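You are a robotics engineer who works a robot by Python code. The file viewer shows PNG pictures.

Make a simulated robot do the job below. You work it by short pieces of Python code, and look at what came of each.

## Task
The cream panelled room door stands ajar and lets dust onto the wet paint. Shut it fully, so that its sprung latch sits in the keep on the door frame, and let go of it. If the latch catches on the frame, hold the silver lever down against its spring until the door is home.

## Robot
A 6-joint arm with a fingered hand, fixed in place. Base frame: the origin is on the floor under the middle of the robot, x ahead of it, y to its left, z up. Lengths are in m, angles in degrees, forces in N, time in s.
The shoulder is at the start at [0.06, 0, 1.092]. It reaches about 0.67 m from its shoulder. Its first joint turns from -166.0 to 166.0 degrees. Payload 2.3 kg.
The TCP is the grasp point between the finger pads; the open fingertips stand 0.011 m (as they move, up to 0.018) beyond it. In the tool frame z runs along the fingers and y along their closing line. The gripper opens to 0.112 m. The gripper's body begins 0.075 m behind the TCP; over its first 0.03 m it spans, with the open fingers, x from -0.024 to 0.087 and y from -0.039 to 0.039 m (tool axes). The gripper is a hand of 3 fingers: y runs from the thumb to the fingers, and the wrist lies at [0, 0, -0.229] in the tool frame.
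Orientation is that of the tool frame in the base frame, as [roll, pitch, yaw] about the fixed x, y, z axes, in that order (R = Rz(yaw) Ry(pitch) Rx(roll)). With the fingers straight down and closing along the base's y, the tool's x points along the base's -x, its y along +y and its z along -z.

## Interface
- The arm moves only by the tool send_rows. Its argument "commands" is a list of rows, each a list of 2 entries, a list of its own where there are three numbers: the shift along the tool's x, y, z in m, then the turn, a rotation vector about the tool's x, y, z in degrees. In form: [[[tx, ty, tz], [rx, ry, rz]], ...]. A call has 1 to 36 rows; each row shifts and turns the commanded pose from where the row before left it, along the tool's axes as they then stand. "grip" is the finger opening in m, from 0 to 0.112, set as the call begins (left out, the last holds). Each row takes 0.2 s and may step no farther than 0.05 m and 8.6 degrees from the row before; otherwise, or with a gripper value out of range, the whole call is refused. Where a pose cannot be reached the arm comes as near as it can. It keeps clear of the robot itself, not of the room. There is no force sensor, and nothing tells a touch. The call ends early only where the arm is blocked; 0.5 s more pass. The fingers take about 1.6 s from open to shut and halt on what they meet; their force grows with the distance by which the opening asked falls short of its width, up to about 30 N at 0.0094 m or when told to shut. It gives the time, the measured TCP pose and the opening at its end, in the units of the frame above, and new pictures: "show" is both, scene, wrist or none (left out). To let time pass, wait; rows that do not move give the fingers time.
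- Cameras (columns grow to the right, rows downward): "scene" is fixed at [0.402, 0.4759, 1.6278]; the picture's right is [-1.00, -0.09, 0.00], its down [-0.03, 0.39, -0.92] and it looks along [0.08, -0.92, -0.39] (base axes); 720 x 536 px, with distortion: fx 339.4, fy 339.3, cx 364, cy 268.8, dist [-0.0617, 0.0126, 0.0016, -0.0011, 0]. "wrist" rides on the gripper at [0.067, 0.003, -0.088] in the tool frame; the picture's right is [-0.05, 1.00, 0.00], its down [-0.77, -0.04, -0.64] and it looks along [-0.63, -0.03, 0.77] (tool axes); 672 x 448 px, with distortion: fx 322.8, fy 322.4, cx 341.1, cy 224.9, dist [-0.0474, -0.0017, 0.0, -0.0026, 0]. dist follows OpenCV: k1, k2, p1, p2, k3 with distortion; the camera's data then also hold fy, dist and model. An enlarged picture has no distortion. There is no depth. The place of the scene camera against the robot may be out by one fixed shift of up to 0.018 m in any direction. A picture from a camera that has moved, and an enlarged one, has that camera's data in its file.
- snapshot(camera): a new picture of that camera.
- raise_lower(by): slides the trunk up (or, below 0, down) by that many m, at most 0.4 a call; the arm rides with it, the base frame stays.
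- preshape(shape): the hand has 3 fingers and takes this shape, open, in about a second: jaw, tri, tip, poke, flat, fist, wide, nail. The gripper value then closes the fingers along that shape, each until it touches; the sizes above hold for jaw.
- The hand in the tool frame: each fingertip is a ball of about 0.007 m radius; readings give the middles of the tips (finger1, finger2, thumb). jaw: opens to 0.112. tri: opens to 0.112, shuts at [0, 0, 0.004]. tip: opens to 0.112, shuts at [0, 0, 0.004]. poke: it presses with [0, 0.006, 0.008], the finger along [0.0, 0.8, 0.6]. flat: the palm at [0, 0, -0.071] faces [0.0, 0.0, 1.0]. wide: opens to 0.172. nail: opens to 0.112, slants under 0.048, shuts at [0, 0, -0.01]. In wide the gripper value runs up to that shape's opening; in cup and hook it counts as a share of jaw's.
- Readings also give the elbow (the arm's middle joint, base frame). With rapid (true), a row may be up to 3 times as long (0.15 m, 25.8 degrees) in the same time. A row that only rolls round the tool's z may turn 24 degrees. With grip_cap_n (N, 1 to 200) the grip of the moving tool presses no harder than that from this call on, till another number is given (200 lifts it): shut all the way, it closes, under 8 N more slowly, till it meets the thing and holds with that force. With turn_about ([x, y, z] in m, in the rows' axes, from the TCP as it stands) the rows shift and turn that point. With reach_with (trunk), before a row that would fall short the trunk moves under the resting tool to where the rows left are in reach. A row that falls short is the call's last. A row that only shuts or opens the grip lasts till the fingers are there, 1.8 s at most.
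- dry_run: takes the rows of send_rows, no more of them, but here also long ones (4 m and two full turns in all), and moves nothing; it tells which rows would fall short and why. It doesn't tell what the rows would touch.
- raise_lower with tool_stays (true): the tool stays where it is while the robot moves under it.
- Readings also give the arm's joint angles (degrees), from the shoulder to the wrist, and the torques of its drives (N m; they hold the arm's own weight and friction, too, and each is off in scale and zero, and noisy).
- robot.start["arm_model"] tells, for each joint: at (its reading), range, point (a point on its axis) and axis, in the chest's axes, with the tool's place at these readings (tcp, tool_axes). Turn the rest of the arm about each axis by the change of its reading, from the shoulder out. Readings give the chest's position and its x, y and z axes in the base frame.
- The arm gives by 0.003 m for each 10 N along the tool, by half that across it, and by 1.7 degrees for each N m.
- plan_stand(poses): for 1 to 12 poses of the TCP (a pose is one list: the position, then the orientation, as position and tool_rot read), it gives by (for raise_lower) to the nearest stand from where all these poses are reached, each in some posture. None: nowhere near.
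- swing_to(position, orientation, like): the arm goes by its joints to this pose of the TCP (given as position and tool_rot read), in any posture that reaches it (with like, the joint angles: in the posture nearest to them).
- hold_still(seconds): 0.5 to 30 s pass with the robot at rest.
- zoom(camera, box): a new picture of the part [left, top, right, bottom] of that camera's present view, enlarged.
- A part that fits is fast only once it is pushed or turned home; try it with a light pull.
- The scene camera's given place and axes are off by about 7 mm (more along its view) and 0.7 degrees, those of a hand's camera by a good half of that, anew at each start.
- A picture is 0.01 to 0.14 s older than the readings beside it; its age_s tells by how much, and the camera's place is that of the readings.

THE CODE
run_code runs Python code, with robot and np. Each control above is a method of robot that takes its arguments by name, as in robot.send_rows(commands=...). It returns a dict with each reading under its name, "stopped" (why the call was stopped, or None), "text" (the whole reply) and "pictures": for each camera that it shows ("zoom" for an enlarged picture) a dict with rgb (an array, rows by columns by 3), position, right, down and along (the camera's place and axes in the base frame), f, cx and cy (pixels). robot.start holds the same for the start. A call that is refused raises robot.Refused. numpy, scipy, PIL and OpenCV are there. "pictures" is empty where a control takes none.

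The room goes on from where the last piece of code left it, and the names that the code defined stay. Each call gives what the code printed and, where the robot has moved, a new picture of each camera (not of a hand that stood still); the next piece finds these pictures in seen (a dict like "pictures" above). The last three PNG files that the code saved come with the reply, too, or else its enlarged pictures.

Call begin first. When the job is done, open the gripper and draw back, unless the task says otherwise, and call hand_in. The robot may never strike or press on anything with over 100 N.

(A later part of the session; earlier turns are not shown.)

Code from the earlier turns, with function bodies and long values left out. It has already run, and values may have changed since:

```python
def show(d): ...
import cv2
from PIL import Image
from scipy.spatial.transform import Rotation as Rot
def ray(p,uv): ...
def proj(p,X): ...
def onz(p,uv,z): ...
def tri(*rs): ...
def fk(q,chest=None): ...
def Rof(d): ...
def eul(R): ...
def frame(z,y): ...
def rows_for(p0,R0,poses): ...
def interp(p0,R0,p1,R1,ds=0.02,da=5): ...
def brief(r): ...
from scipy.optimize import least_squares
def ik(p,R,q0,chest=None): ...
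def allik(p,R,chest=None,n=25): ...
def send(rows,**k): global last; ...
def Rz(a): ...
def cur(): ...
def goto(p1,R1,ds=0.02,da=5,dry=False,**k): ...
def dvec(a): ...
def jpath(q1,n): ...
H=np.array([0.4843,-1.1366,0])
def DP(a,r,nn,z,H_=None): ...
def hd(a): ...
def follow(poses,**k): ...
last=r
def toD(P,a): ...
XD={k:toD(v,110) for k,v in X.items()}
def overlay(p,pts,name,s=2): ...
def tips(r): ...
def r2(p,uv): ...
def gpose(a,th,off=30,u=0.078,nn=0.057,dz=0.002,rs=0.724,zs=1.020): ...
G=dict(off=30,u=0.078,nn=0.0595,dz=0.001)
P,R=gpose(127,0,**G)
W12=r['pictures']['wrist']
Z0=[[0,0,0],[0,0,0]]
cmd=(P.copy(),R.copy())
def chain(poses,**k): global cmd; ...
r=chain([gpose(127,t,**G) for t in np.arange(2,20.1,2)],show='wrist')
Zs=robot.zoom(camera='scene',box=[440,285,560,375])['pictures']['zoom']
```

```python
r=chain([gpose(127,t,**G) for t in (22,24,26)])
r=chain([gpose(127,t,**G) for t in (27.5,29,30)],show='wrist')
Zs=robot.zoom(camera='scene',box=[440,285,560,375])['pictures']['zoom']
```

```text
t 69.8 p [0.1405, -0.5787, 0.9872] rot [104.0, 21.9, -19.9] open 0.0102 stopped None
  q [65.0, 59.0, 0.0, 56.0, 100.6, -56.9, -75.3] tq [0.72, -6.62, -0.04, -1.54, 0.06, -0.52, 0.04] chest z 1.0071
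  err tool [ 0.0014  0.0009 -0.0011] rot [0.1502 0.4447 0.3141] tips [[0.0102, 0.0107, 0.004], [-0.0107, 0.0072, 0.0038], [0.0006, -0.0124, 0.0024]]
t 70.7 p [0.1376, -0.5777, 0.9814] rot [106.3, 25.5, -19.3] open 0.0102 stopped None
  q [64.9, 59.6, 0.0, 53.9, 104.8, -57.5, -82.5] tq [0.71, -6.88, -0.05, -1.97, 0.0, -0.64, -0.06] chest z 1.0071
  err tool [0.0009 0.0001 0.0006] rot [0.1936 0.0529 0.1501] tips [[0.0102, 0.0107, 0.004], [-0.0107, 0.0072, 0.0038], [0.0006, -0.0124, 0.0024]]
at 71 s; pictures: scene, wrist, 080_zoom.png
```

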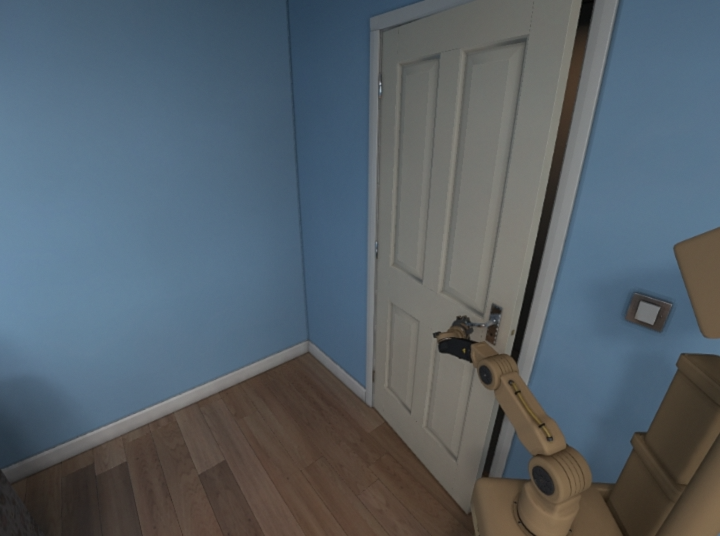

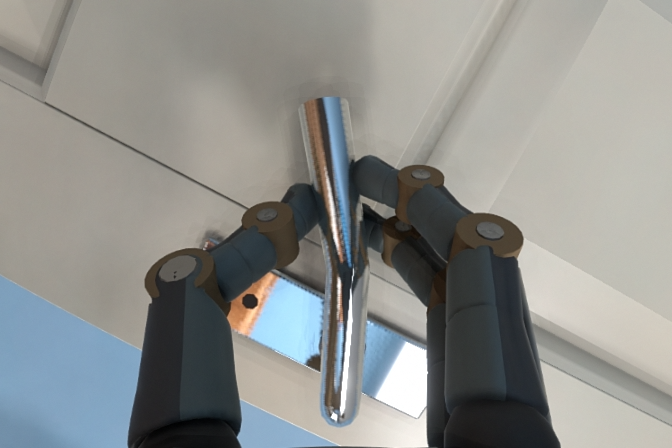

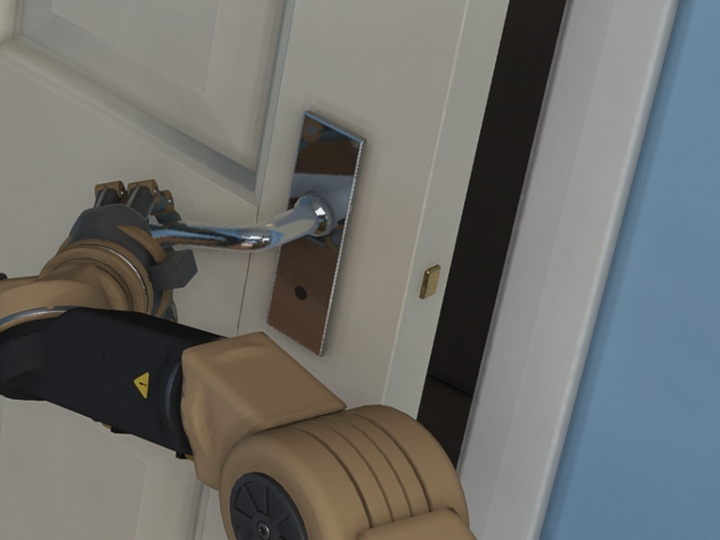

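```python
r=chain([gpose(127,t,**G) for t in (31.5,33,34)])
Za=robot.zoom(camera='scene',box=[470,300,550,360])['pictures']['zoom']
r=chain([gpose(127,t,**G) for t in (35,36,37)],show='wrist')
Zs=robot.zoom(camera='scene',box=[470,300,550,360])['pictures']['zoom']
```

```text
t 71.6 p [0.1366, -0.575, 0.9781] rot [108.5, 28.8, -18.2] open 0.0102 stopped None
  q [64.9, 60.0, 0.0, 52.6, 107.9, -58.1, -88.3] tq [0.82, -7.17, -0.05, -1.5, -0.06, -0.51, -0.03] chest z 1.0071
  err tool [ 0.0007  0.0013 -0.0005] rot [-0.1109  0.0079  0.1714] tips [[0.0102, 0.0107, 0.004], [-0.0107, 0.0072, 0.0038], [0.0006, -0.0124, 0.0024]]
t 72.4 p [0.1335, -0.5734, 0.9734] rot [110.6, 30.8, -16.9] open 0.0102 stopped None
  q [64.9, 59.9, 0.0, 52.4, 110.3, -58.2, -92.4] tq [0.46, -6.85, 0.0, -1.55, 0.22, -0.43, -0.07] chest z 1.0071
  err tool [ 0.     -0.0002  0.0008] rot [-0.1672  0.4047  0.5015] tips [[0.0102, 0.0107, 0.004], [-0.0107, 0.0072, 0.0038], [0.0006, -0.0124, 0.0024]]
at 72 s; pictures: scene, wrist, 083_zoom.png, 085_zoom.png
```

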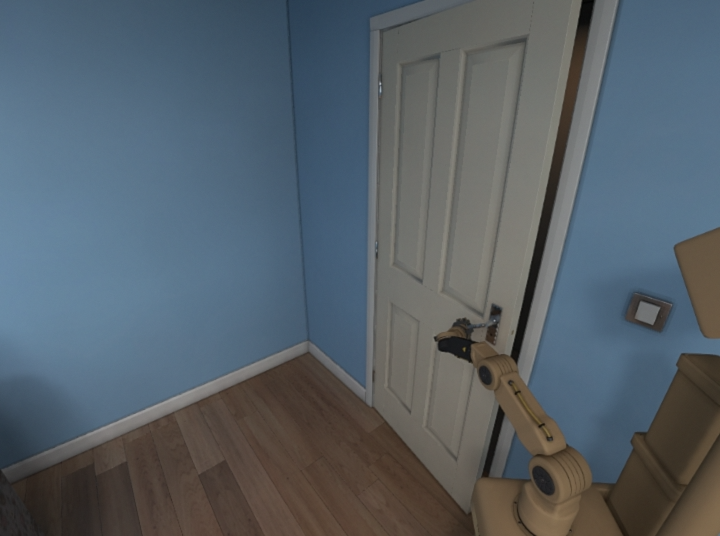

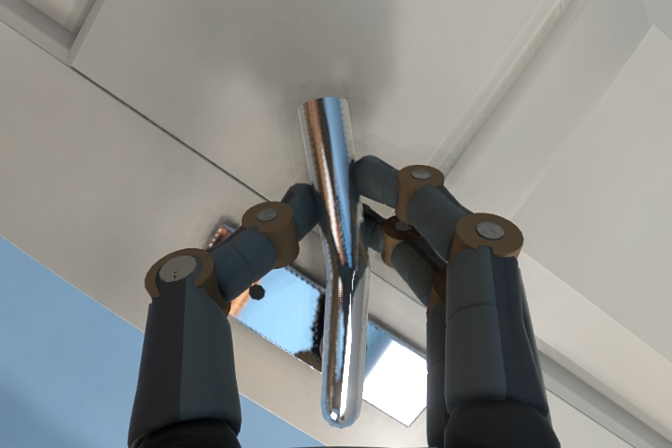

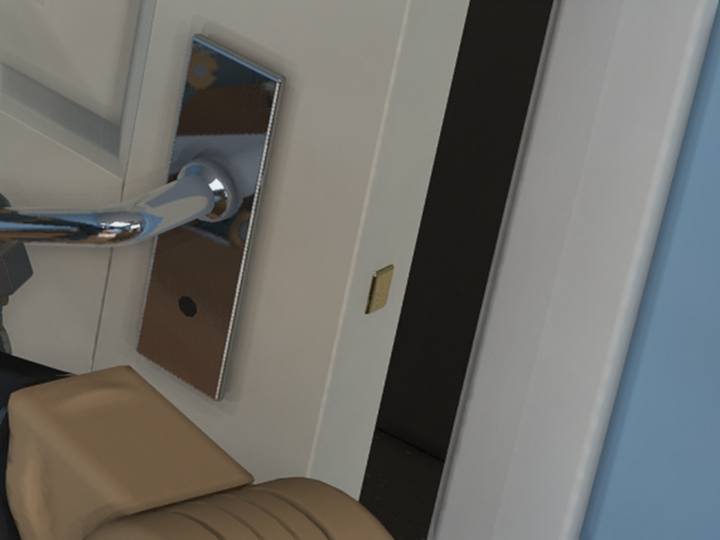

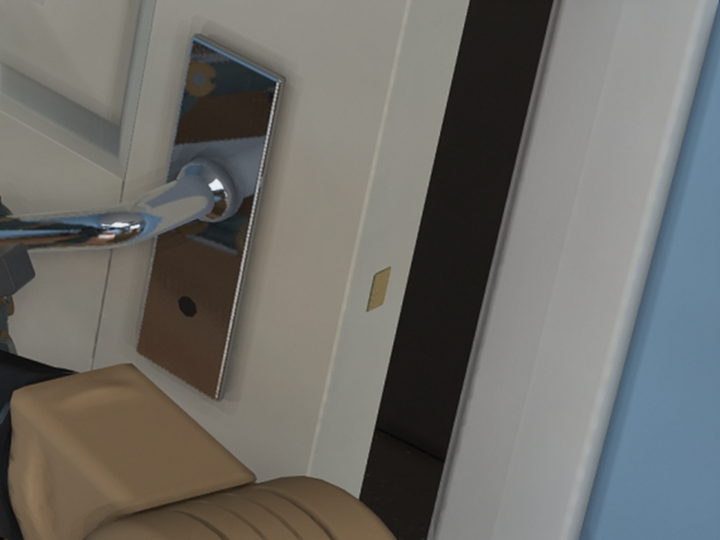

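```python
TH=37
r=chain([gpose(a,TH,**G) for a in np.arange(127.25,131.01,0.25)])
Za=robot.zoom(camera='scene',box=[480,280,580,355])['pictures']['zoom']
r=chain([gpose(a,TH,**G) for a in np.arange(131.2,132.61,0.2)],show='wrist')
Zs=robot.zoom(camera='scene',box=[480,280,580,355])['pictures']['zoom']
```

```text
t 76.0 p [0.0975, -0.5983, 0.9732] rot [111.1, 31.4, -13.1] open 0.0106 stopped None
  q [72.3, 59.5, 0.0, 53.2, 103.0, -46.1, -96.9] tq [1.66, -7.5, -0.15, -1.49, 0.0, -1.0, 0.05] chest z 1.0056
  err tool [ 0.002   0.0001 -0.0009] rot [0.436  0.033  0.0002] tips [[0.0102, 0.0107, 0.004], [-0.0107, 0.0072, 0.0038], [0.0006, -0.0124, 0.0024]]
t 78.0 p [0.082, -0.6086, 0.9731] rot [111.3, 31.3, -12.1] open 0.0 stopped None
  q [75.2, 61.0, 0.0, 49.9, 103.2, -41.9, -101.4] tq [0.64, -5.87, -0.08, -1.35, 0.2, -0.54, -0.08] chest z 1.0056
  err tool [ 0.0014 -0.0005 -0.0012] rot [ 0.9482 -0.4096  0.2769] tips [[0.0091, -0.0061, -0.0005], [-0.01, -0.009, -0.0029], [-0.0002, 0.0068, -0.0056]]
at 79 s; pictures: scene, wrist, 088_zoom.png, 090_zoom.png
```

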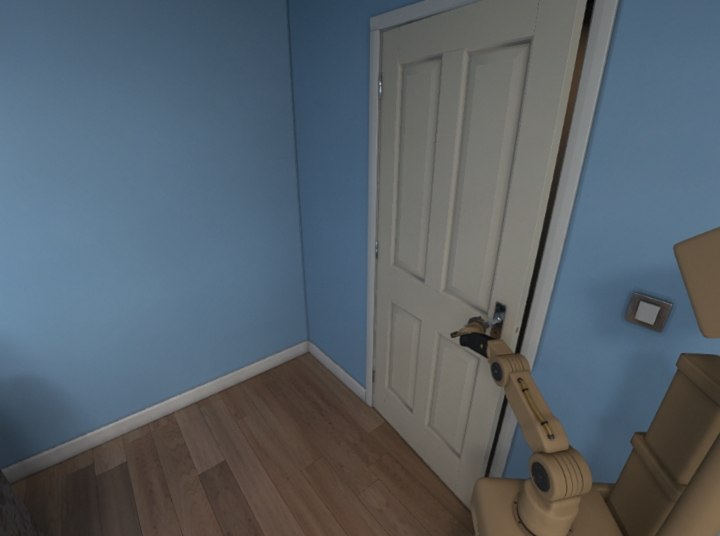

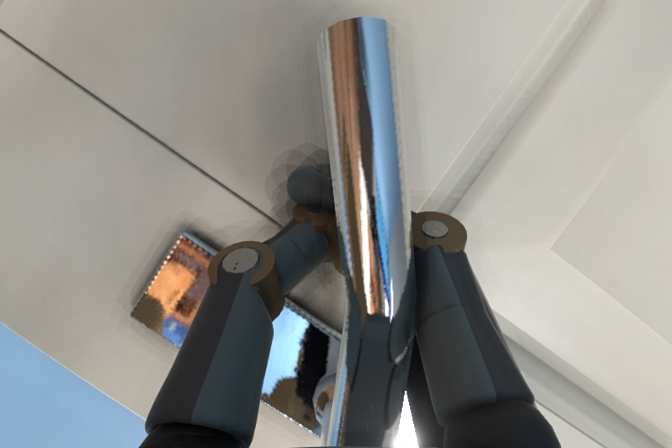

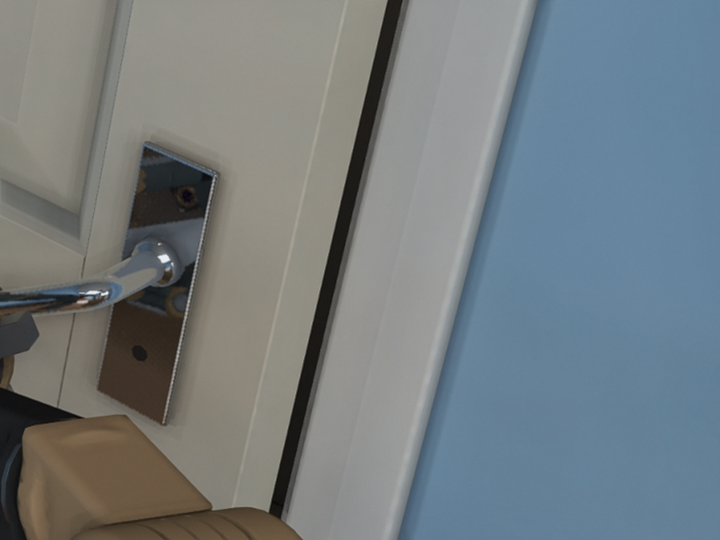

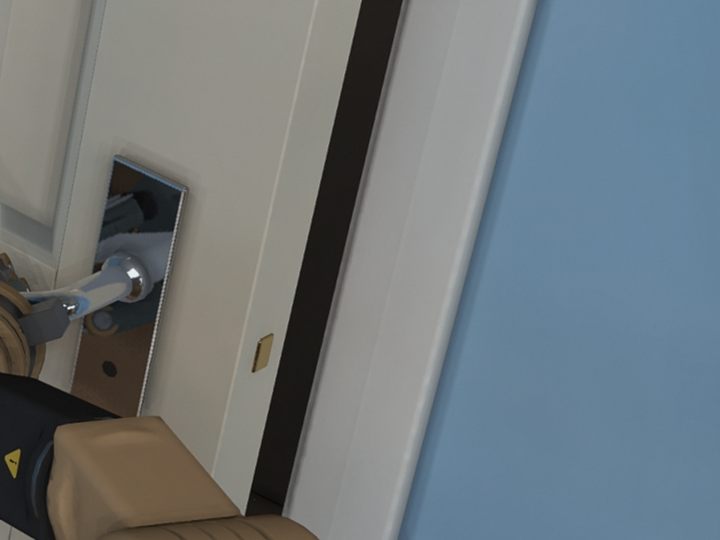

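```python
W13=seen['wrist']
PL={'bf':(0.7035,0.0035,0.9295),'bn':(0.7445,0.004,0.930),'tn':(0.7446,0.0055,1.0782),'tf':(0.704,0.005,1.079),'key':(0.724,0.005,0.9635)}
def fit_a(p,o,a0=129):
    f=lambda x:np.concatenate([proj(p,DP(x[0],*PL[k]))[0]-np.array(uv) for k,uv in o.items()])
    s=least_squares(f,[a0]);return s.x[0],s.fun.round(1)
print(fit_a(W13,{'bf':(184,233),'bn':(131,316)}))
print('scene 127 ref',fit_a(Za,{'tn':(218,174),'tf':(146,141),'bn':(165,425),'bf':(98,388),'key':(139,353)}),fit_a(Zs,{'tn':(187,189),'tf':(115,155),'key':(110,368)}))
for a in (128,128.5,129):
    print(a,toD(np.array(last['position']),a),[toD(t,a) for t in tips(last)])
ch=np.array(last['chest position'])
for off in (10,15,20):
    for a,th in((128.5,0),(128.5,38),(135.8,38),(135.8,20),(135.8,0)):
        P,R=gpose(a,th,off,u=0.045,nn=0.064);q,e=ik(P,R,last['joint angles'],ch);print(off,a,th,P,q.round(0),round(e,1))
```

```text
(np.float64(128.5116300861811), array([-0.5, -3.2, -0.5, -0.4]))
scene 127 ref (np.float64(131.7443041478108), array([-13.1, -18.4, -13.7, -17.7,  -6.5, -18.9,  -8.6, -17. ,  -6.9,
       -18.5])) (np.float64(129.86540013191092), array([-11.1, -19.6, -10.1, -19.3,  -5.4, -18.8]))
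128 [0.6638 0.0081 0.9731] [array([0.6617, 0.0133, 0.9637]), array([0.6771, 0.0047, 0.972 ]), array([0.6623, 0.0128, 0.9804])]
128.5 [0.6637 0.0138 0.9731] [array([0.6616, 0.019 , 0.9637]), array([0.677 , 0.0106, 0.972 ]), array([0.6622, 0.0186, 0.9804])]
129 [0.6635 0.0196 0.9731] [array([0.6614, 0.0248, 0.9637]), array([0.6769, 0.0165, 0.972 ]), array([0.662 , 0.0244, 0.9804])]
10 128.5 0 [ 0.1117 -0.5654  1.022 ] [ 63.  76.   0.  25. 109. -82. -55.] 0.0
10 128.5 38 [ 0.1065 -0.5589  0.9939] [ 63.  76.   0.  25. 116. -83. -94.] 0.0
10 135.8 38 [ 0.0362 -0.6116  0.9939] [  76.   75.    0.   28.  103.  -59. -100.] 0.0
10 135.8 20 [ 0.0407 -0.6159  1.0065] [ 75.  75.   0.  28.  99. -58. -81.] 0.0
10 135.8 0 [ 0.0421 -0.6173  1.022 ] [ 76.  74.   0.  28.  95. -58. -58.] 0.0
15 128.5 0 [ 0.1117 -0.5654  1.022 ] [ 64.  64.   0.  50. 100. -77. -42.] 0.0
15 128.5 38 [ 0.1065 -0.5589  0.9939] [ 64.  65.   0.  46. 112. -76. -87.] 0.0
15 135.8 38 [ 0.0362 -0.6116  0.9939] [ 77.  66.   0.  43.  97. -52. -95.] 0.0
15 135.8 20 [ 0.0407 -0.6159  1.0065] [ 77.  65.   0.  46.  89. -52. -71.] 0.0
15 135.8 0 [ 0.0421 -0.6173  1.022 ] [ 77.  65.   0.  47.  81. -54. -44.] 0.0
20 128.5 0 [ 0.1117 -0.5654  1.022 ] [ 65.  58.   0.  63.  91. -72. -35.] 0.0
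20 128.5 38 [ 0.1065 -0.5589  0.9939] [ 65.  58.   0.  56. 108. -69. -86.] 0.0
20 135.8 38 [ 0.0362 -0.6116  0.9939] [ 79.  60.   0.  51.  94. -45. -95.] 0.0
20 135.8 20 [ 0.0407 -0.6159  1.0065] [ 79.  60.   0.  55.  80. -45. -65.] 0.0
20 135.8 0 [ 0.0421 -0.6173  1.022 ] [ 80.  60.   0.  57.  69. -50. -34.] 0.0
at 79 s; pictures: none, as the robot has not moved
```

```python
a=128.5;d,n=dvec(a);S=DP(a,0.724,0,1.020);ax=np.cross(-d,[0,0,-1])
P0,R0=cmd
poses=[]
for k,t in enumerate(np.linspace(0,-37,16)[1:]):
    Rl=Rot.from_rotvec(ax*np.radians(t)).as_matrix()
    poses.append((S+Rl@(P0-S)+n*0.008*min(1,(k+1)/4),Rl@R0))
print(toD(poses[-1][0],a),eul(poses[-1][1]))
print(robot.dry_run(commands=rows_for(P0,R0,poses))['text'])
r=chain(poses,show='wrist')
Zs=robot.zoom(camera='scene',box=[440,285,560,375])['pictures']['zoom']
```

```text
[0.648  0.0201 1.0195] [87.89918795684488, 1.2938121449423607, -18.248811520163304]
every row is in reach
fingertips at the last pose, as now bent (base frame): [[0.107, -0.619, 1.009], [0.088, -0.612, 1.007], [0.099, -0.613, 1.031]]
t 85.2 p [0.0982, -0.6178, 1.0188] rot [88.1, 1.5, -18.5] open 0.0 stopped None
  q [74.6, 61.8, 0.0, 57.2, 65.9, -52.2, -31.5] tq [0.24, -8.12, -0.14, -2.89, -0.24, -0.43, -0.02] chest z 1.0073
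  err tool [ 0.0018 -0.0006  0.0003] rot [ 0.2069 -0.2438 -0.2148] tips [[0.0102, -0.0057, 0.0002], [-0.0102, -0.0069, 0.0], [-0.0006, 0.0088, -0.0024]]
at 86 s; pictures: scene, wrist, 094_zoom.png
```

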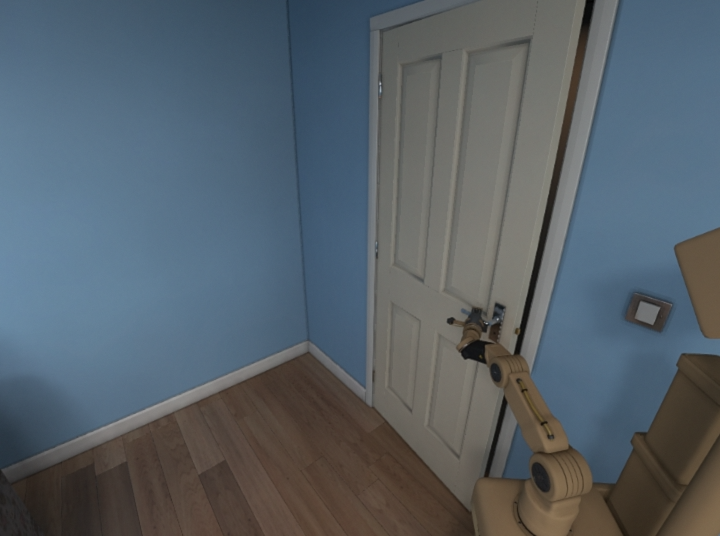

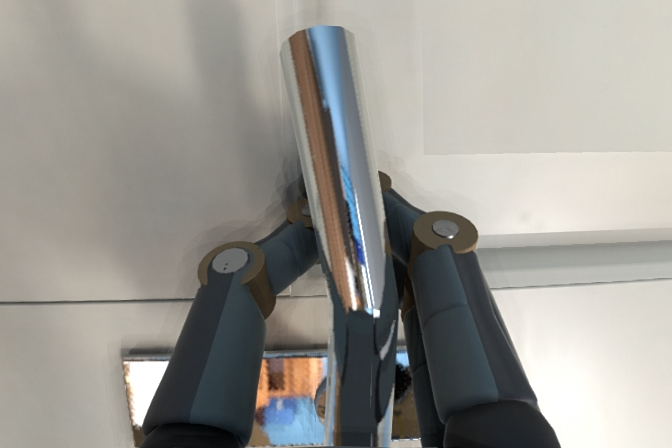

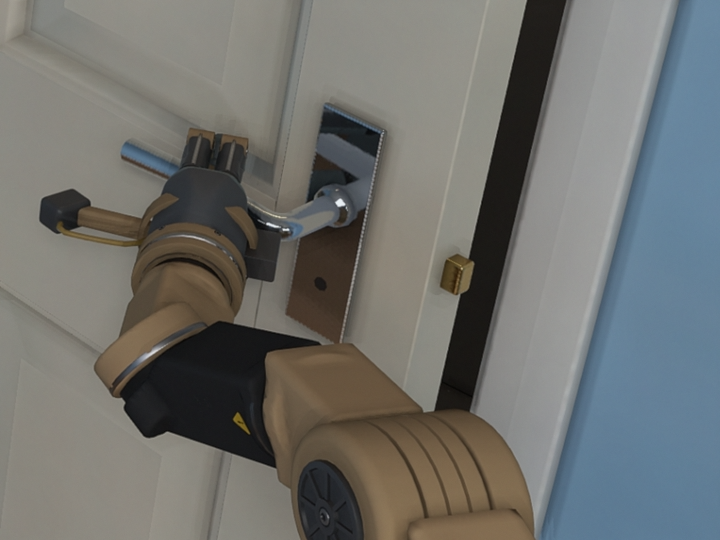

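```python
r=send([Z0],grip=0.06)
P0,R0=cmd
r=chain([(P0+n*s,R0) for s in np.arange(0.008,0.0961,0.008)])
OFF=17
r=goto(DP(128.5,0.68,0.105,1.05),hd(128.5+90+OFF),ds=0.01,da=3,show='wrist');W14=r['pictures']['wrist']
r=goto(DP(128.5,0.68,0.105,0.99),hd(128.5+90+OFF),ds=0.01,show='wrist');W15=r['pictures']['wrist']
ptsD=list(PL.values())+[XD['tip'],XD['kink'],XD['bend']]
overlay(W14,[DP(128.5,*v) for v in ptsD],'o14.png');overlay(W15,[DP(128.5,*v) for v in ptsD],'o15.png')
```

```text
t 89.2 p [0.0979, -0.6181, 1.0187] rot [88.1, 1.5, -18.5] open 0.0603 stopped None
  q [74.6, 61.9, 0.0, 57.2, 65.9, -52.2, -31.5] tq [-0.23, -8.51, -0.24, -2.62, -0.3, -0.49, 0.02] chest z 1.0073
t 91.9 p [0.1735, -0.5566, 1.017] rot [88.1, 1.5, -18.5] open 0.0597 stopped None
  q [61.3, 54.0, 0.0, 73.8, 77.8, -69.2, -25.1] tq [-0.48, -8.39, -0.2, -2.27, -0.3, -0.57, 0.05] chest z 1.0073
  err tool [ 0.0016 -0.0024 -0.0012] rot [ 0.2069 -0.2438 -0.2148] tips [[0.0094, 0.0372, 0.0036], [-0.0107, 0.0359, 0.0052], [0.0, -0.0376, 0.0029]]
t 93.5 p [0.1415, -0.5391, 1.0514] rot [90.0, -0.2, -34.4] open 0.0597 stopped None
  q [58.8, 55.4, 0.0, 59.1, 102.2, -80.3, -40.3] tq [-0.27, -7.56, -0.08, -2.6, -0.48, -0.47, -0.01] chest z 1.0073
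t 95.2 p [0.145, -0.5398, 0.9914] rot [89.9, -0.2, -34.4] open 0.0597 stopped None
  q [58.5, 63.8, 0.0, 59.4, 100.0, -83.1, -30.2] tq [-0.14, -8.21, 0.0, -2.46, -0.46, -0.39, -0.02] chest z 1.0073
at 95 s; pictures: scene, wrist, o14.png, o15.png
```

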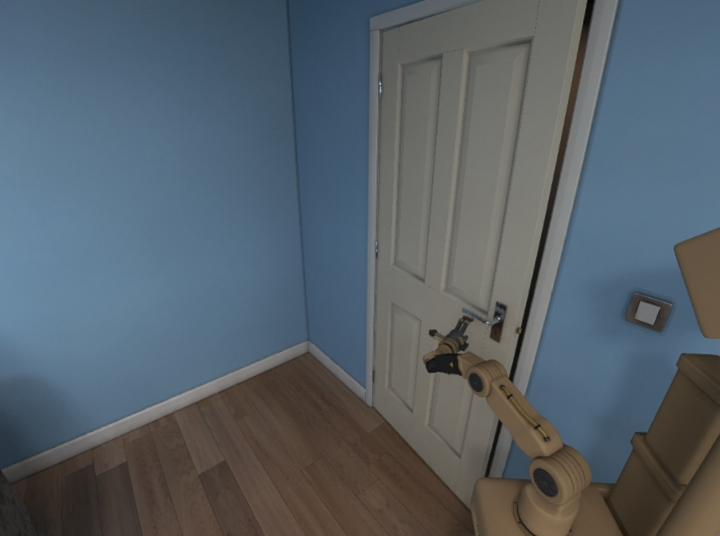

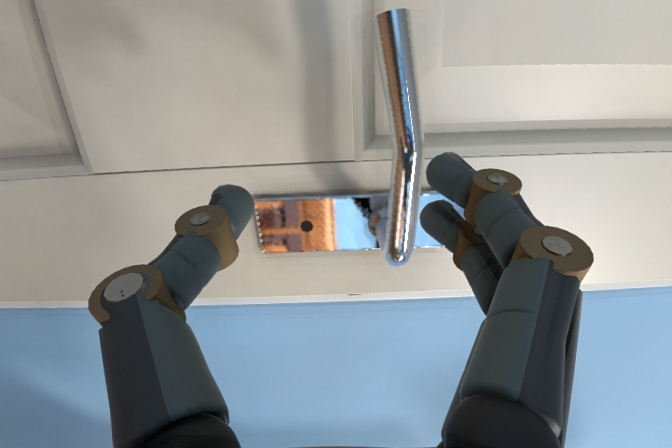

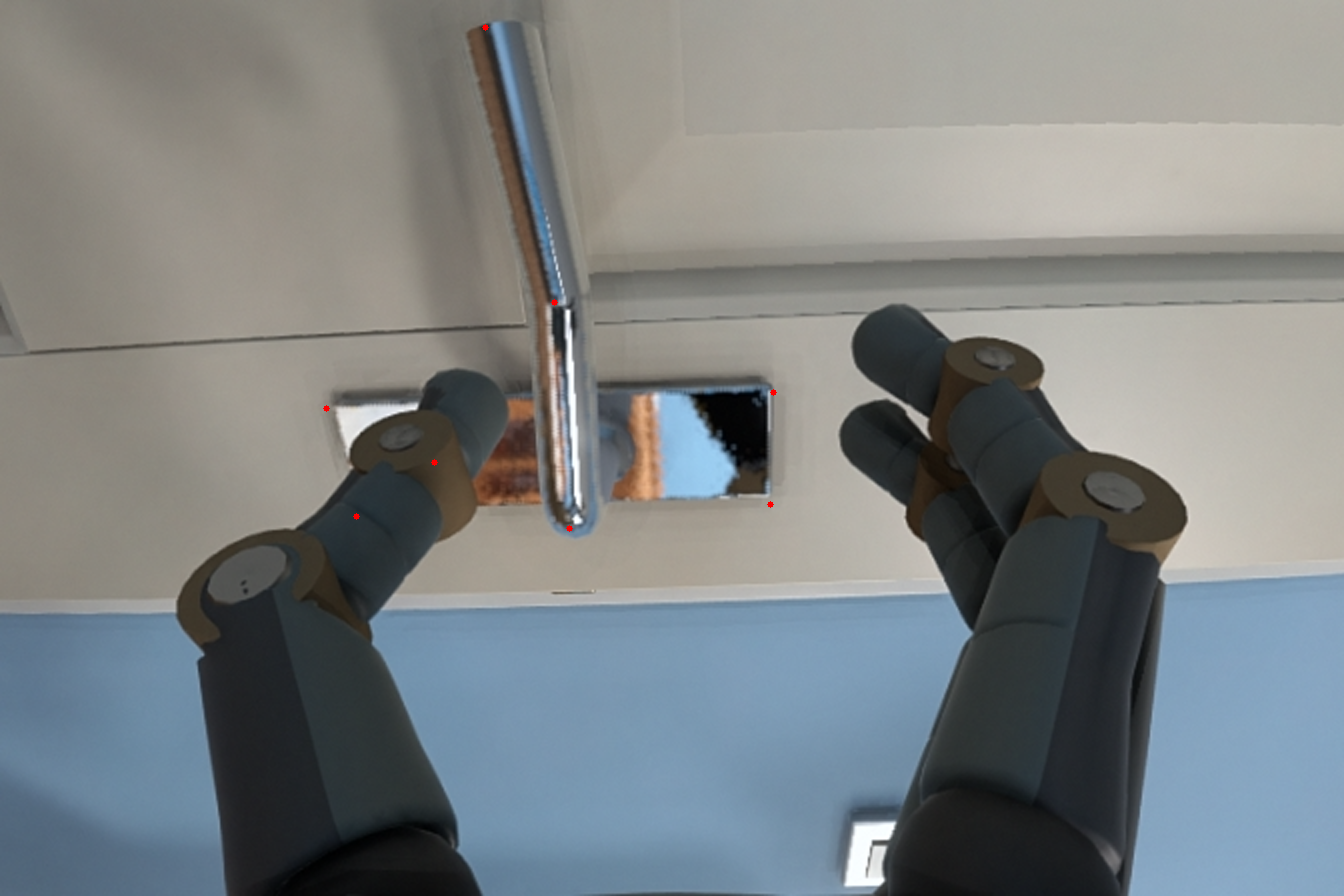

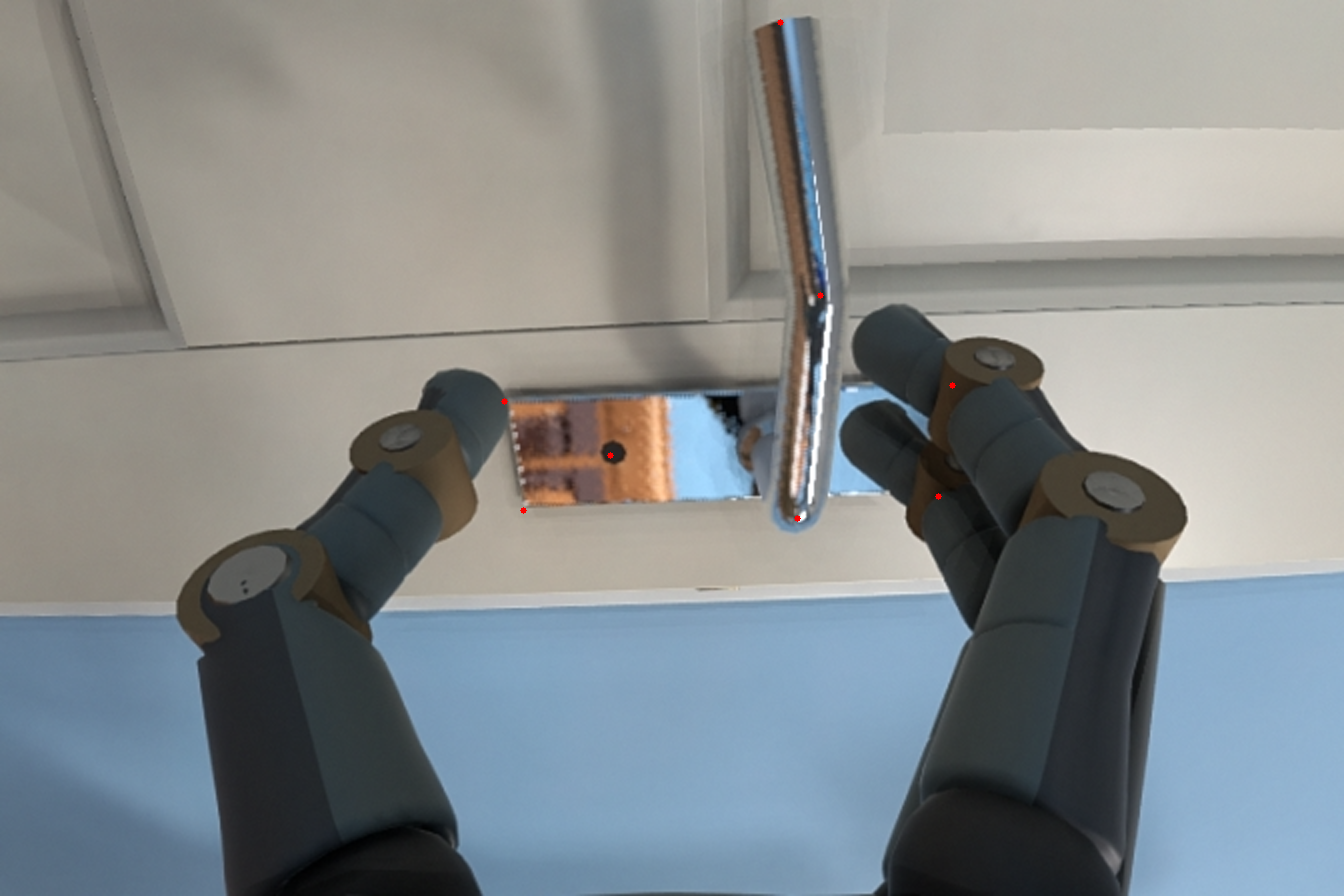

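```python
obs={'tip':[(W14,(503,27)),(W15,(786,24))],'kink':[(W14,(560,302)),(W15,(818,298))],'bend':[(W14,(573,512)),(W15,(798,506))],'bf':[(W14,(334,402)),(W15,(508,398))]}
for k,o in obs.items():
    P,e=tri(*[r2(p,uv) for p,uv in o]);print(k,toD(P,128.5),np.round(e,4))
print(fit_a(W14,{'tn':(769/2,497/2),'tf':(772/2,386/2),'bf':(334/2,402/2)}),fit_a(W15,{'bn':(525/2,507/2),'bf':(508/2,398/2),'key':(613/2,452/2)}))
print('dia',27.5/322.8*((DP(128.5,*XD['kink'])-W15['position'])@W15['along']))
```

```text
tip [0.6071 0.0499 1.0173] [0.0002 0.0002]
kink [0.6646 0.0562 1.0241] [0.0004 0.0004]
bend [0.7199 0.0546 1.0206] [0.0005 0.0005]
bf [ 0.7037 -0.0021  0.9293] [0.0005 0.0005]
(np.float64(128.9369091251537), array([-0.5, -0.2, -0.6,  0.3, -0.1,  0.2])) (np.float64(128.7344252874473), array([-0.4, -0.8, -1. ,  0. , -1.4, -0.5]))
dia 0.0124245989188534
at 95 s; pictures: none, as the robot has not moved
```

```python
A0=128.85
G=dict(off=16,u=0.044,nn=0.064,dz=0.003)
P,R=gpose(A0,0,**G)
r=goto(P-0.035*R[:,2],R,ds=0.01,grip=0.05)
r=goto(P,R,ds=0.007)
print('err',R.T@(np.array(r['position'])-P))
r=goto(P,R,grip=0.03,show='wrist');W16=r['pictures']['wrist']
print('err',R.T@(np.array(r['position'])-P),r['fingertips'])
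overlay(W16,[DP(A0,*v) for v in ptsD]+tips(r)+[P],'o16.png')
Za=robot.zoom(camera='scene',box=[440,285,560,375])['pictures']['zoom'];Image.fromarray(Za['rgb']).save('za.png')
cmd=(P.copy(),R.copy())
r=chain([cmd],grip=0.0,show='wrist')
Zs=robot.zoom(camera='scene',box=[440,285,560,375])['pictures']['zoom'];Image.fromarray(Zs['rgb']).save('zs.png')
```

```text
t 96.4 p [0.1266, -0.5388, 1.0214] rot [90.1, 0.3, -35.1] open 0.0502 stopped None
  q [60.5, 56.9, 0.0, 64.5, 99.4, -81.1, -33.1] tq [-0.34, -7.66, -0.04, -2.66, -0.44, -0.56, -0.04] chest z 1.0073
t 97.7 p [0.1069, -0.5665, 1.0216] rot [89.8, -0.1, -35.3] open 0.0501 stopped None
  q [64.6, 62.3, 0.0, 53.5, 97.2, -75.4, -39.8] tq [-0.19, -8.83, -0.03, -2.45, -0.57, -0.42, 0.02] chest z 1.0073
err [-0.0008 -0.0014  0.0001]
t 98.4 p [0.1075, -0.5667, 1.024] rot [90.4, 0.2, -35.2] open 0.0378 stopped None
  q [64.6, 62.3, 0.0, 52.5, 97.9, -74.9, -41.4] tq [-0.31, -7.95, -0.08, -2.34, -0.6, -0.48, 0.03] chest z 1.0073
err [-0.0002  0.001  -0.0001] [[0.01, 0.0247, 0.004], [-0.0104, 0.0242, 0.0037], [0.0001, -0.0259, 0.0035]]
t 100.5 p [0.1079, -0.5669, 1.0235] rot [90.4, 0.1, -35.2] open 0.01 stopped None
  q [64.5, 62.2, 0.0, 52.8, 97.8, -74.9, -41.2] tq [-0.56, -11.27, -0.08, -3.98, -1.41, -1.17, -0.04] chest z 1.0059
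  err tool [ 0.0003  0.0005 -0.0002] rot [ 0.4    -0.0503 -0.0998] tips [[0.0099, 0.0111, 0.0043], [-0.0103, 0.0093, 0.0039], [0.0, -0.0119, 0.0033]]
at 101 s; pictures: scene, wrist, o16.png, za.png, zs.png
```

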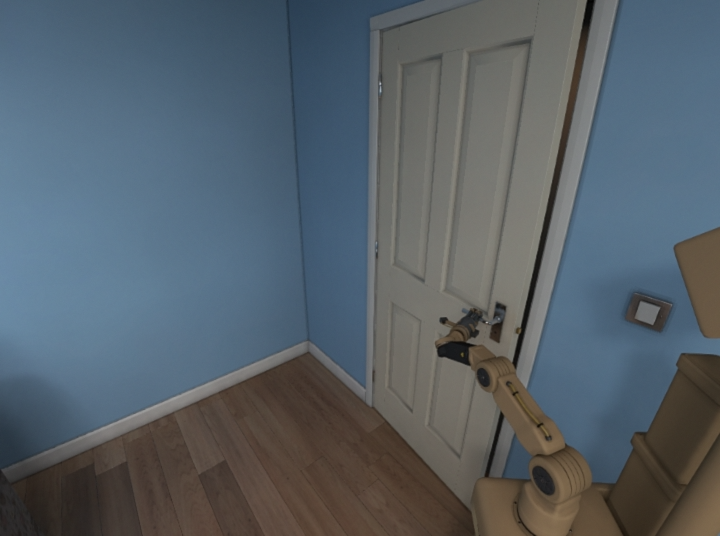

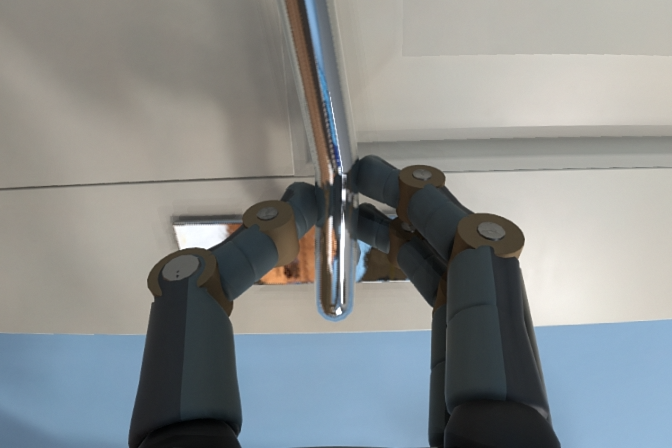

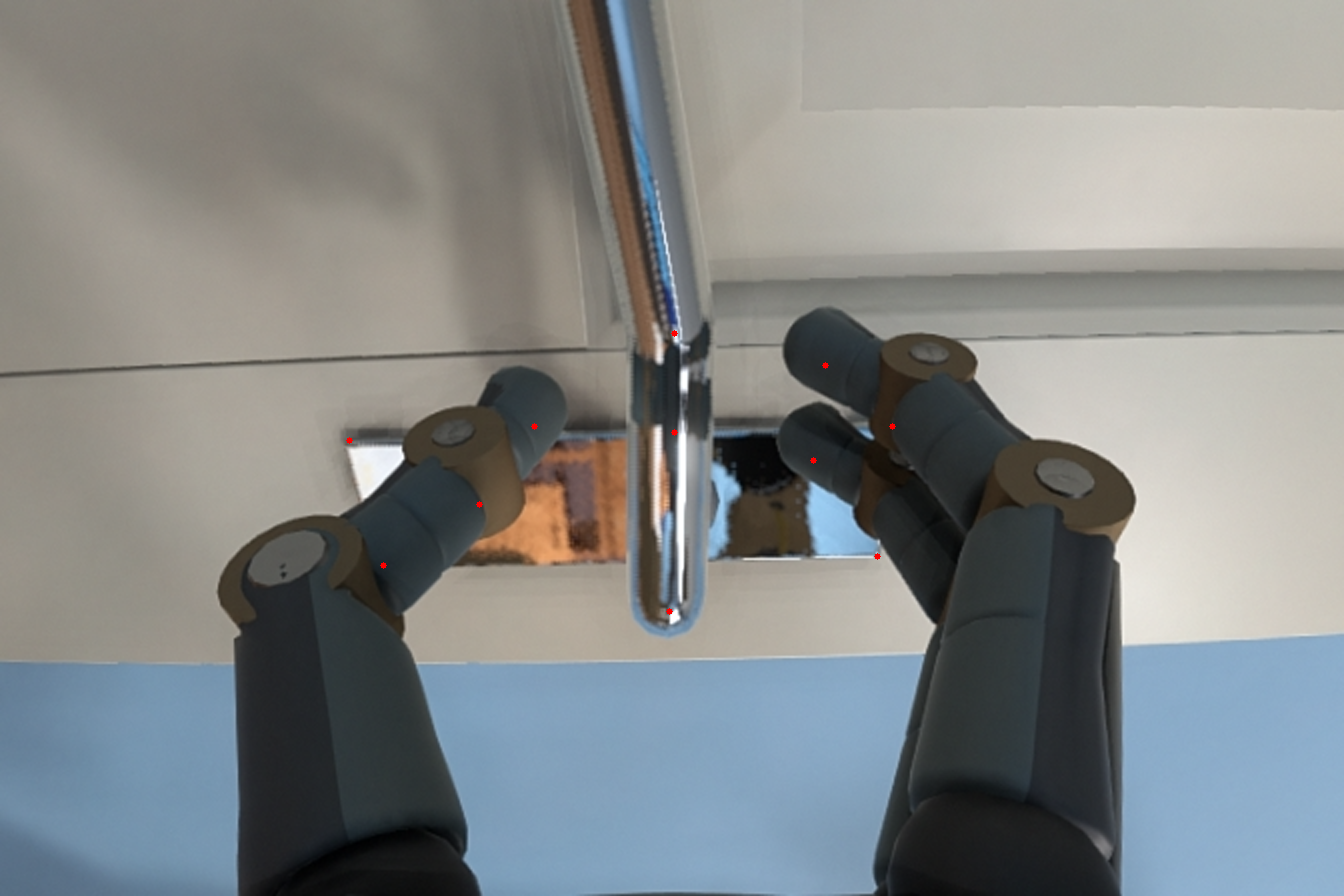

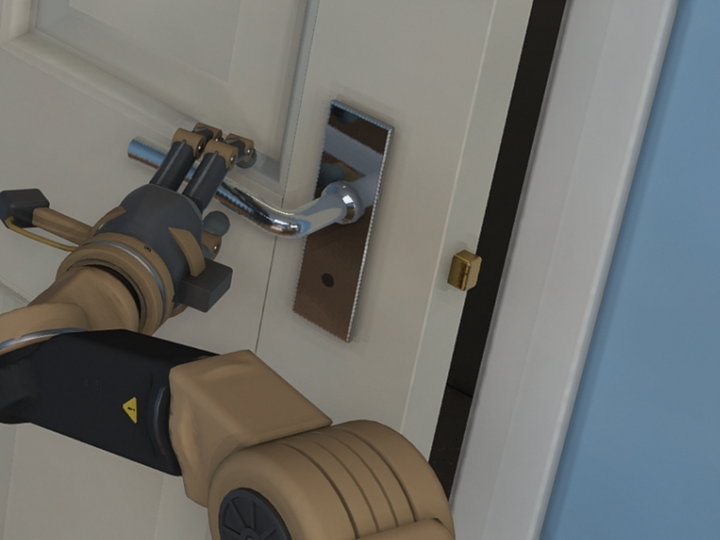

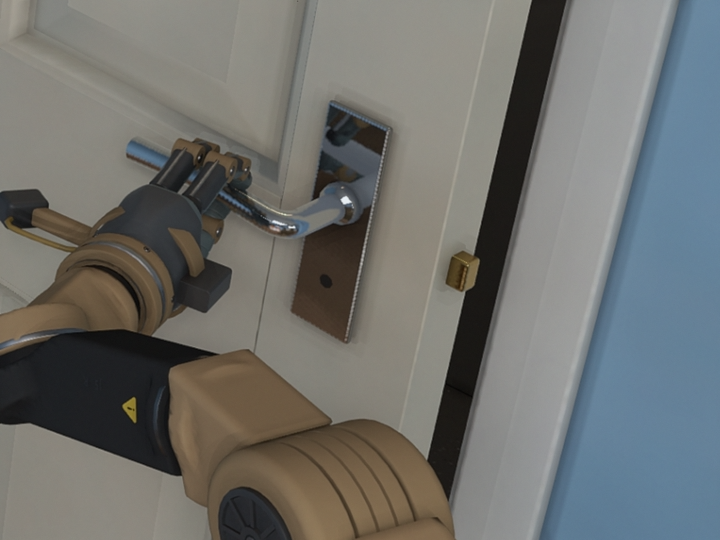

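```python
r=send([Z0],grip=0.025)
A0=128.75
G=dict(off=16,u=0.044,nn=0.0655,dz=0.0025)
r=chain([gpose(A0,0,**G)]*2)
Za=robot.zoom(camera='scene',box=[440,285,560,375])['pictures']['zoom'];Image.fromarray(Za['rgb']).save('za.png')
r=chain([cmd],grip=0.0,show='wrist');W17=r['pictures']['wrist']
Zs=robot.zoom(camera='scene',box=[440,285,560,375])['pictures']['zoom'];Image.fromarray(Zs['rgb']).save('zs.png')
def shift(a,b,box):
    f=lambda p:cv2.cvtColor(p['rgb'][box[1]:box[3],box[0]:box[2]],cv2.COLOR_RGB2GRAY).astype(np.float32)
    w=np.eye(2,3,dtype=np.float32)
    return cv2.findTransformECC(f(a),f(b),w,cv2.MOTION_TRANSLATION)[1][:,2]
print(shift(Za,Zs,(430,235,485,305)))
```

```text
t 102.6 p [0.1081, -0.5672, 1.0253] rot [90.3, 0.2, -35.2] open 0.0263 stopped None
  q [64.5, 62.2, 0.0, 52.8, 97.9, -75.0, -41.2] tq [-0.41, -8.02, 0.06, -2.73, -0.45, -0.48, -0.02] chest z 1.006
t 103.0 p [0.1113, -0.5651, 1.0252] rot [90.3, 0.2, -35.2] open 0.0263 stopped None
  q [64.1, 62.2, 0.0, 52.8, 98.2, -75.4, -41.2] tq [-0.13, -7.88, -0.07, -2.81, -0.5, -0.42, -0.02] chest z 1.0071
  err tool [ 0.0012  0.0027 -0.001 ] rot [ 0.2999  0.0495 -0.2001] tips [[0.0103, 0.0192, 0.0039], [-0.0093, 0.0189, 0.0037], [0.0, -0.0205, 0.0034]]
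t 104.3 p [0.1111, -0.5651, 1.0255] rot [90.3, 0.2, -35.2] open 0.0121 stopped None
  q [64.2, 62.2, 0.0, 52.8, 98.2, -75.4, -41.2] tq [0.04, -7.41, -0.1, -2.49, -0.4, -0.21, 0.0] chest z 1.0071
  err tool [ 0.001   0.003  -0.0009] rot [ 0.2999  0.0495 -0.2001] tips [[0.0102, 0.0116, 0.004], [-0.0096, 0.0099, 0.0042], [0.0002, -0.0138, 0.0028]]
[-0.009  -0.0182]
at 104 s; pictures: scene, wrist, za.png, zs.png
```

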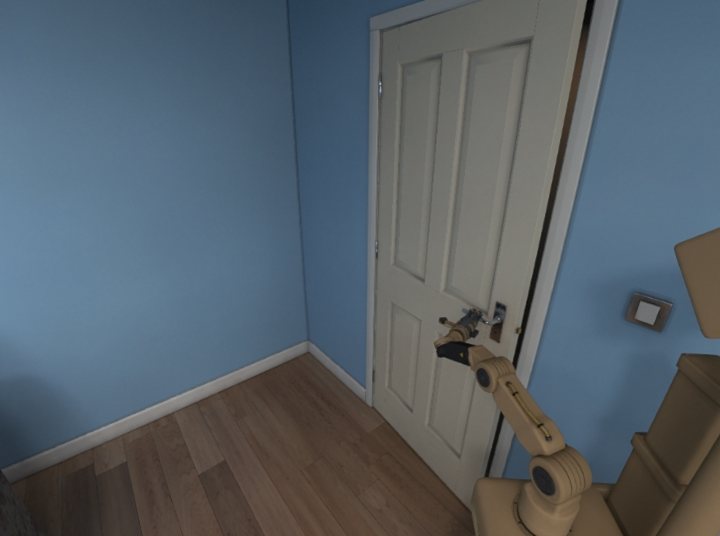

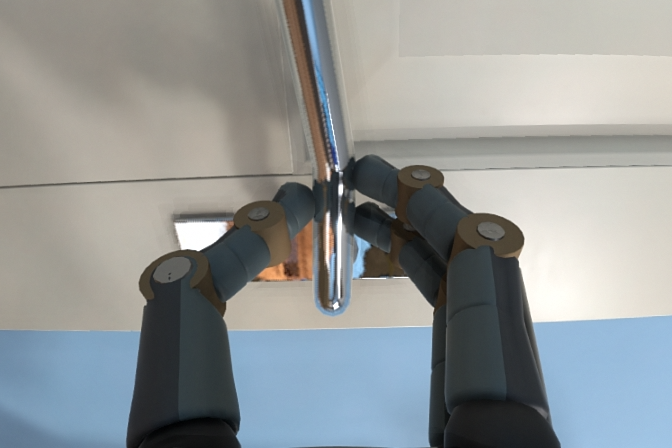

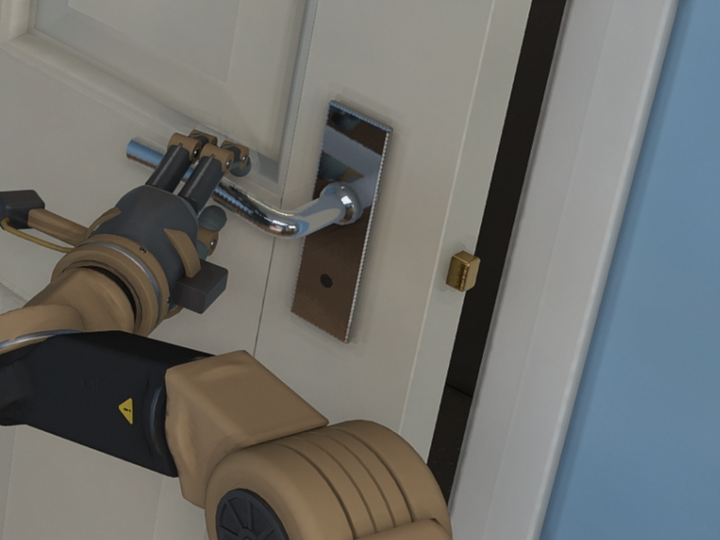

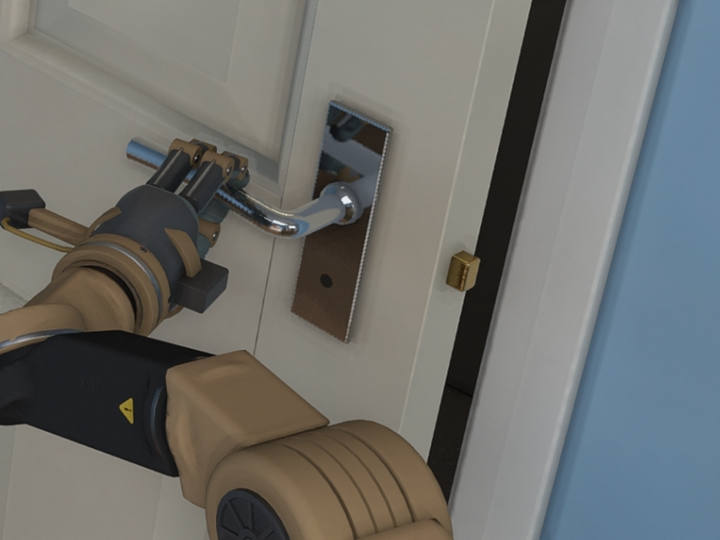

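```python
Pg,Rg=cur();cmd=(Pg.copy(),Rg.copy())
def hold(a,th):
    d,n=dvec(A0);S=DP(A0,0.7235,0,1.020);ax=np.cross(-d,[0,0,-1])
    Rl=Rot.from_rotvec(ax*np.radians(th)).as_matrix();Rd=Rz(a-A0)
    return H+Rd@(S+Rl@(Pg-S)-H),Rd@Rl@Rg
print(robot.dry_run(commands=rows_for(Pg,Rg,[hold(A0,t) for t in range(4,41,4)]+[hold(a,40) for a in np.arange(129.5,136.6,0.5)]+[hold(136,t) for t in range(36,-1,-4)]))['text'])
r=chain([hold(A0,t) for t in (3,6,10,14,18,22,26,29,32,34,36)],show='wrist');W18=r['pictures']['wrist']
Zs=robot.zoom(camera='scene',box=[480,295,560,355])['pictures']['zoom']
```

```text
every row is in reach
fingertips at the last pose, as now bent (base frame): [[0.048, -0.624, 1.036], [0.031, -0.615, 1.035], [0.04, -0.619, 1.011]]
t 106.9 p [0.1069, -0.5626, 0.9982] rot [101.5, 34.0, -31.7] open 0.0123 stopped None
  q [64.0, 64.1, 0.0, 45.9, 111.0, -73.7, -86.3] tq [0.5, -6.82, -0.05, -1.39, 0.05, -0.07, -0.18] chest z 1.0071
  err tool [0.0002 0.0002 0.0018] rot [-0.1436  0.059   0.5898] tips [[0.0102, 0.0116, 0.004], [-0.0103, 0.0088, 0.0038], [0.0006, -0.0134, 0.0027]]
at 107 s; pictures: scene, wrist, 121_zoom.png
```

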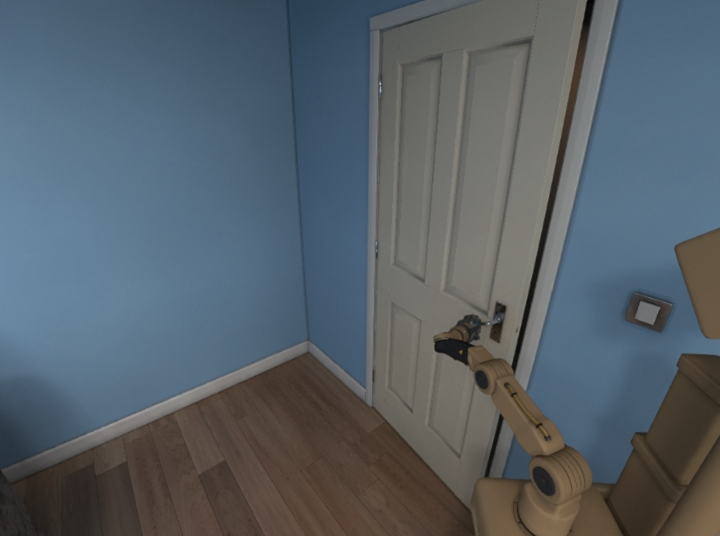

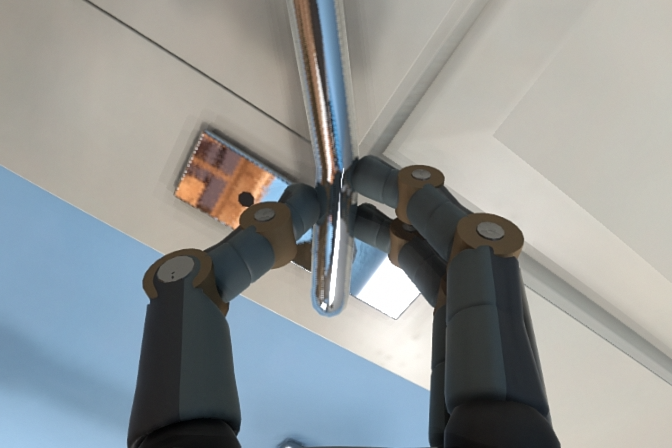

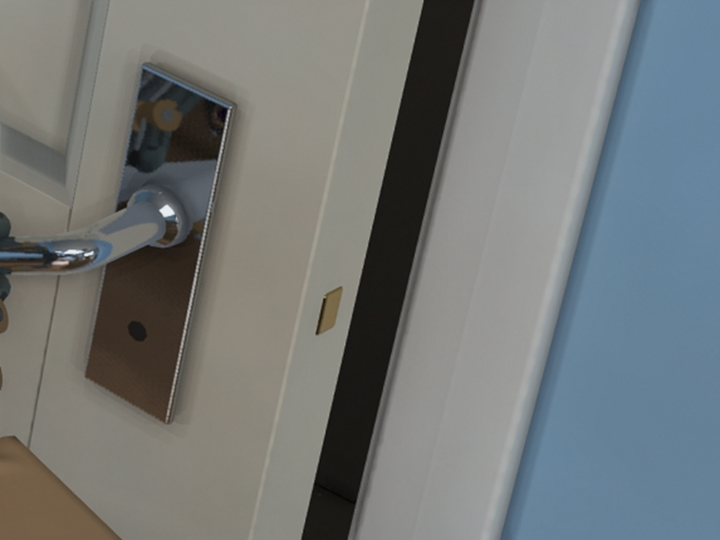

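```python
TH=38
r=chain([hold(A0,37),hold(A0,TH)]+[hold(a,TH) for a in np.r_[128.85,129.0,np.arange(129.25,131.76,0.25),131.9,132.0]],show='wrist');W19=r['pictures']['wrist']
Zs=robot.zoom(camera='scene',box=[490,290,570,350])['pictures']['zoom']
```

```text
t 110.5 p [0.0754, -0.583, 0.9955] rot [102.3, 36.1, -27.9] open 0.0123 stopped None
  q [69.9, 62.7, 0.0, 49.0, 103.8, -63.6, -89.8] tq [1.05, -7.14, -0.08, -1.51, 0.02, -0.56, -0.15] chest z 1.007
  err tool [ 0.0011 -0.0011  0.0004] rot [-0.2149  0.0727  0.3635] tips [[0.0102, 0.0116, 0.004], [-0.0105, 0.01, 0.0047], [0.0006, -0.0134, 0.0027]]
at 110 s; pictures: scene, wrist, 124_zoom.png
```

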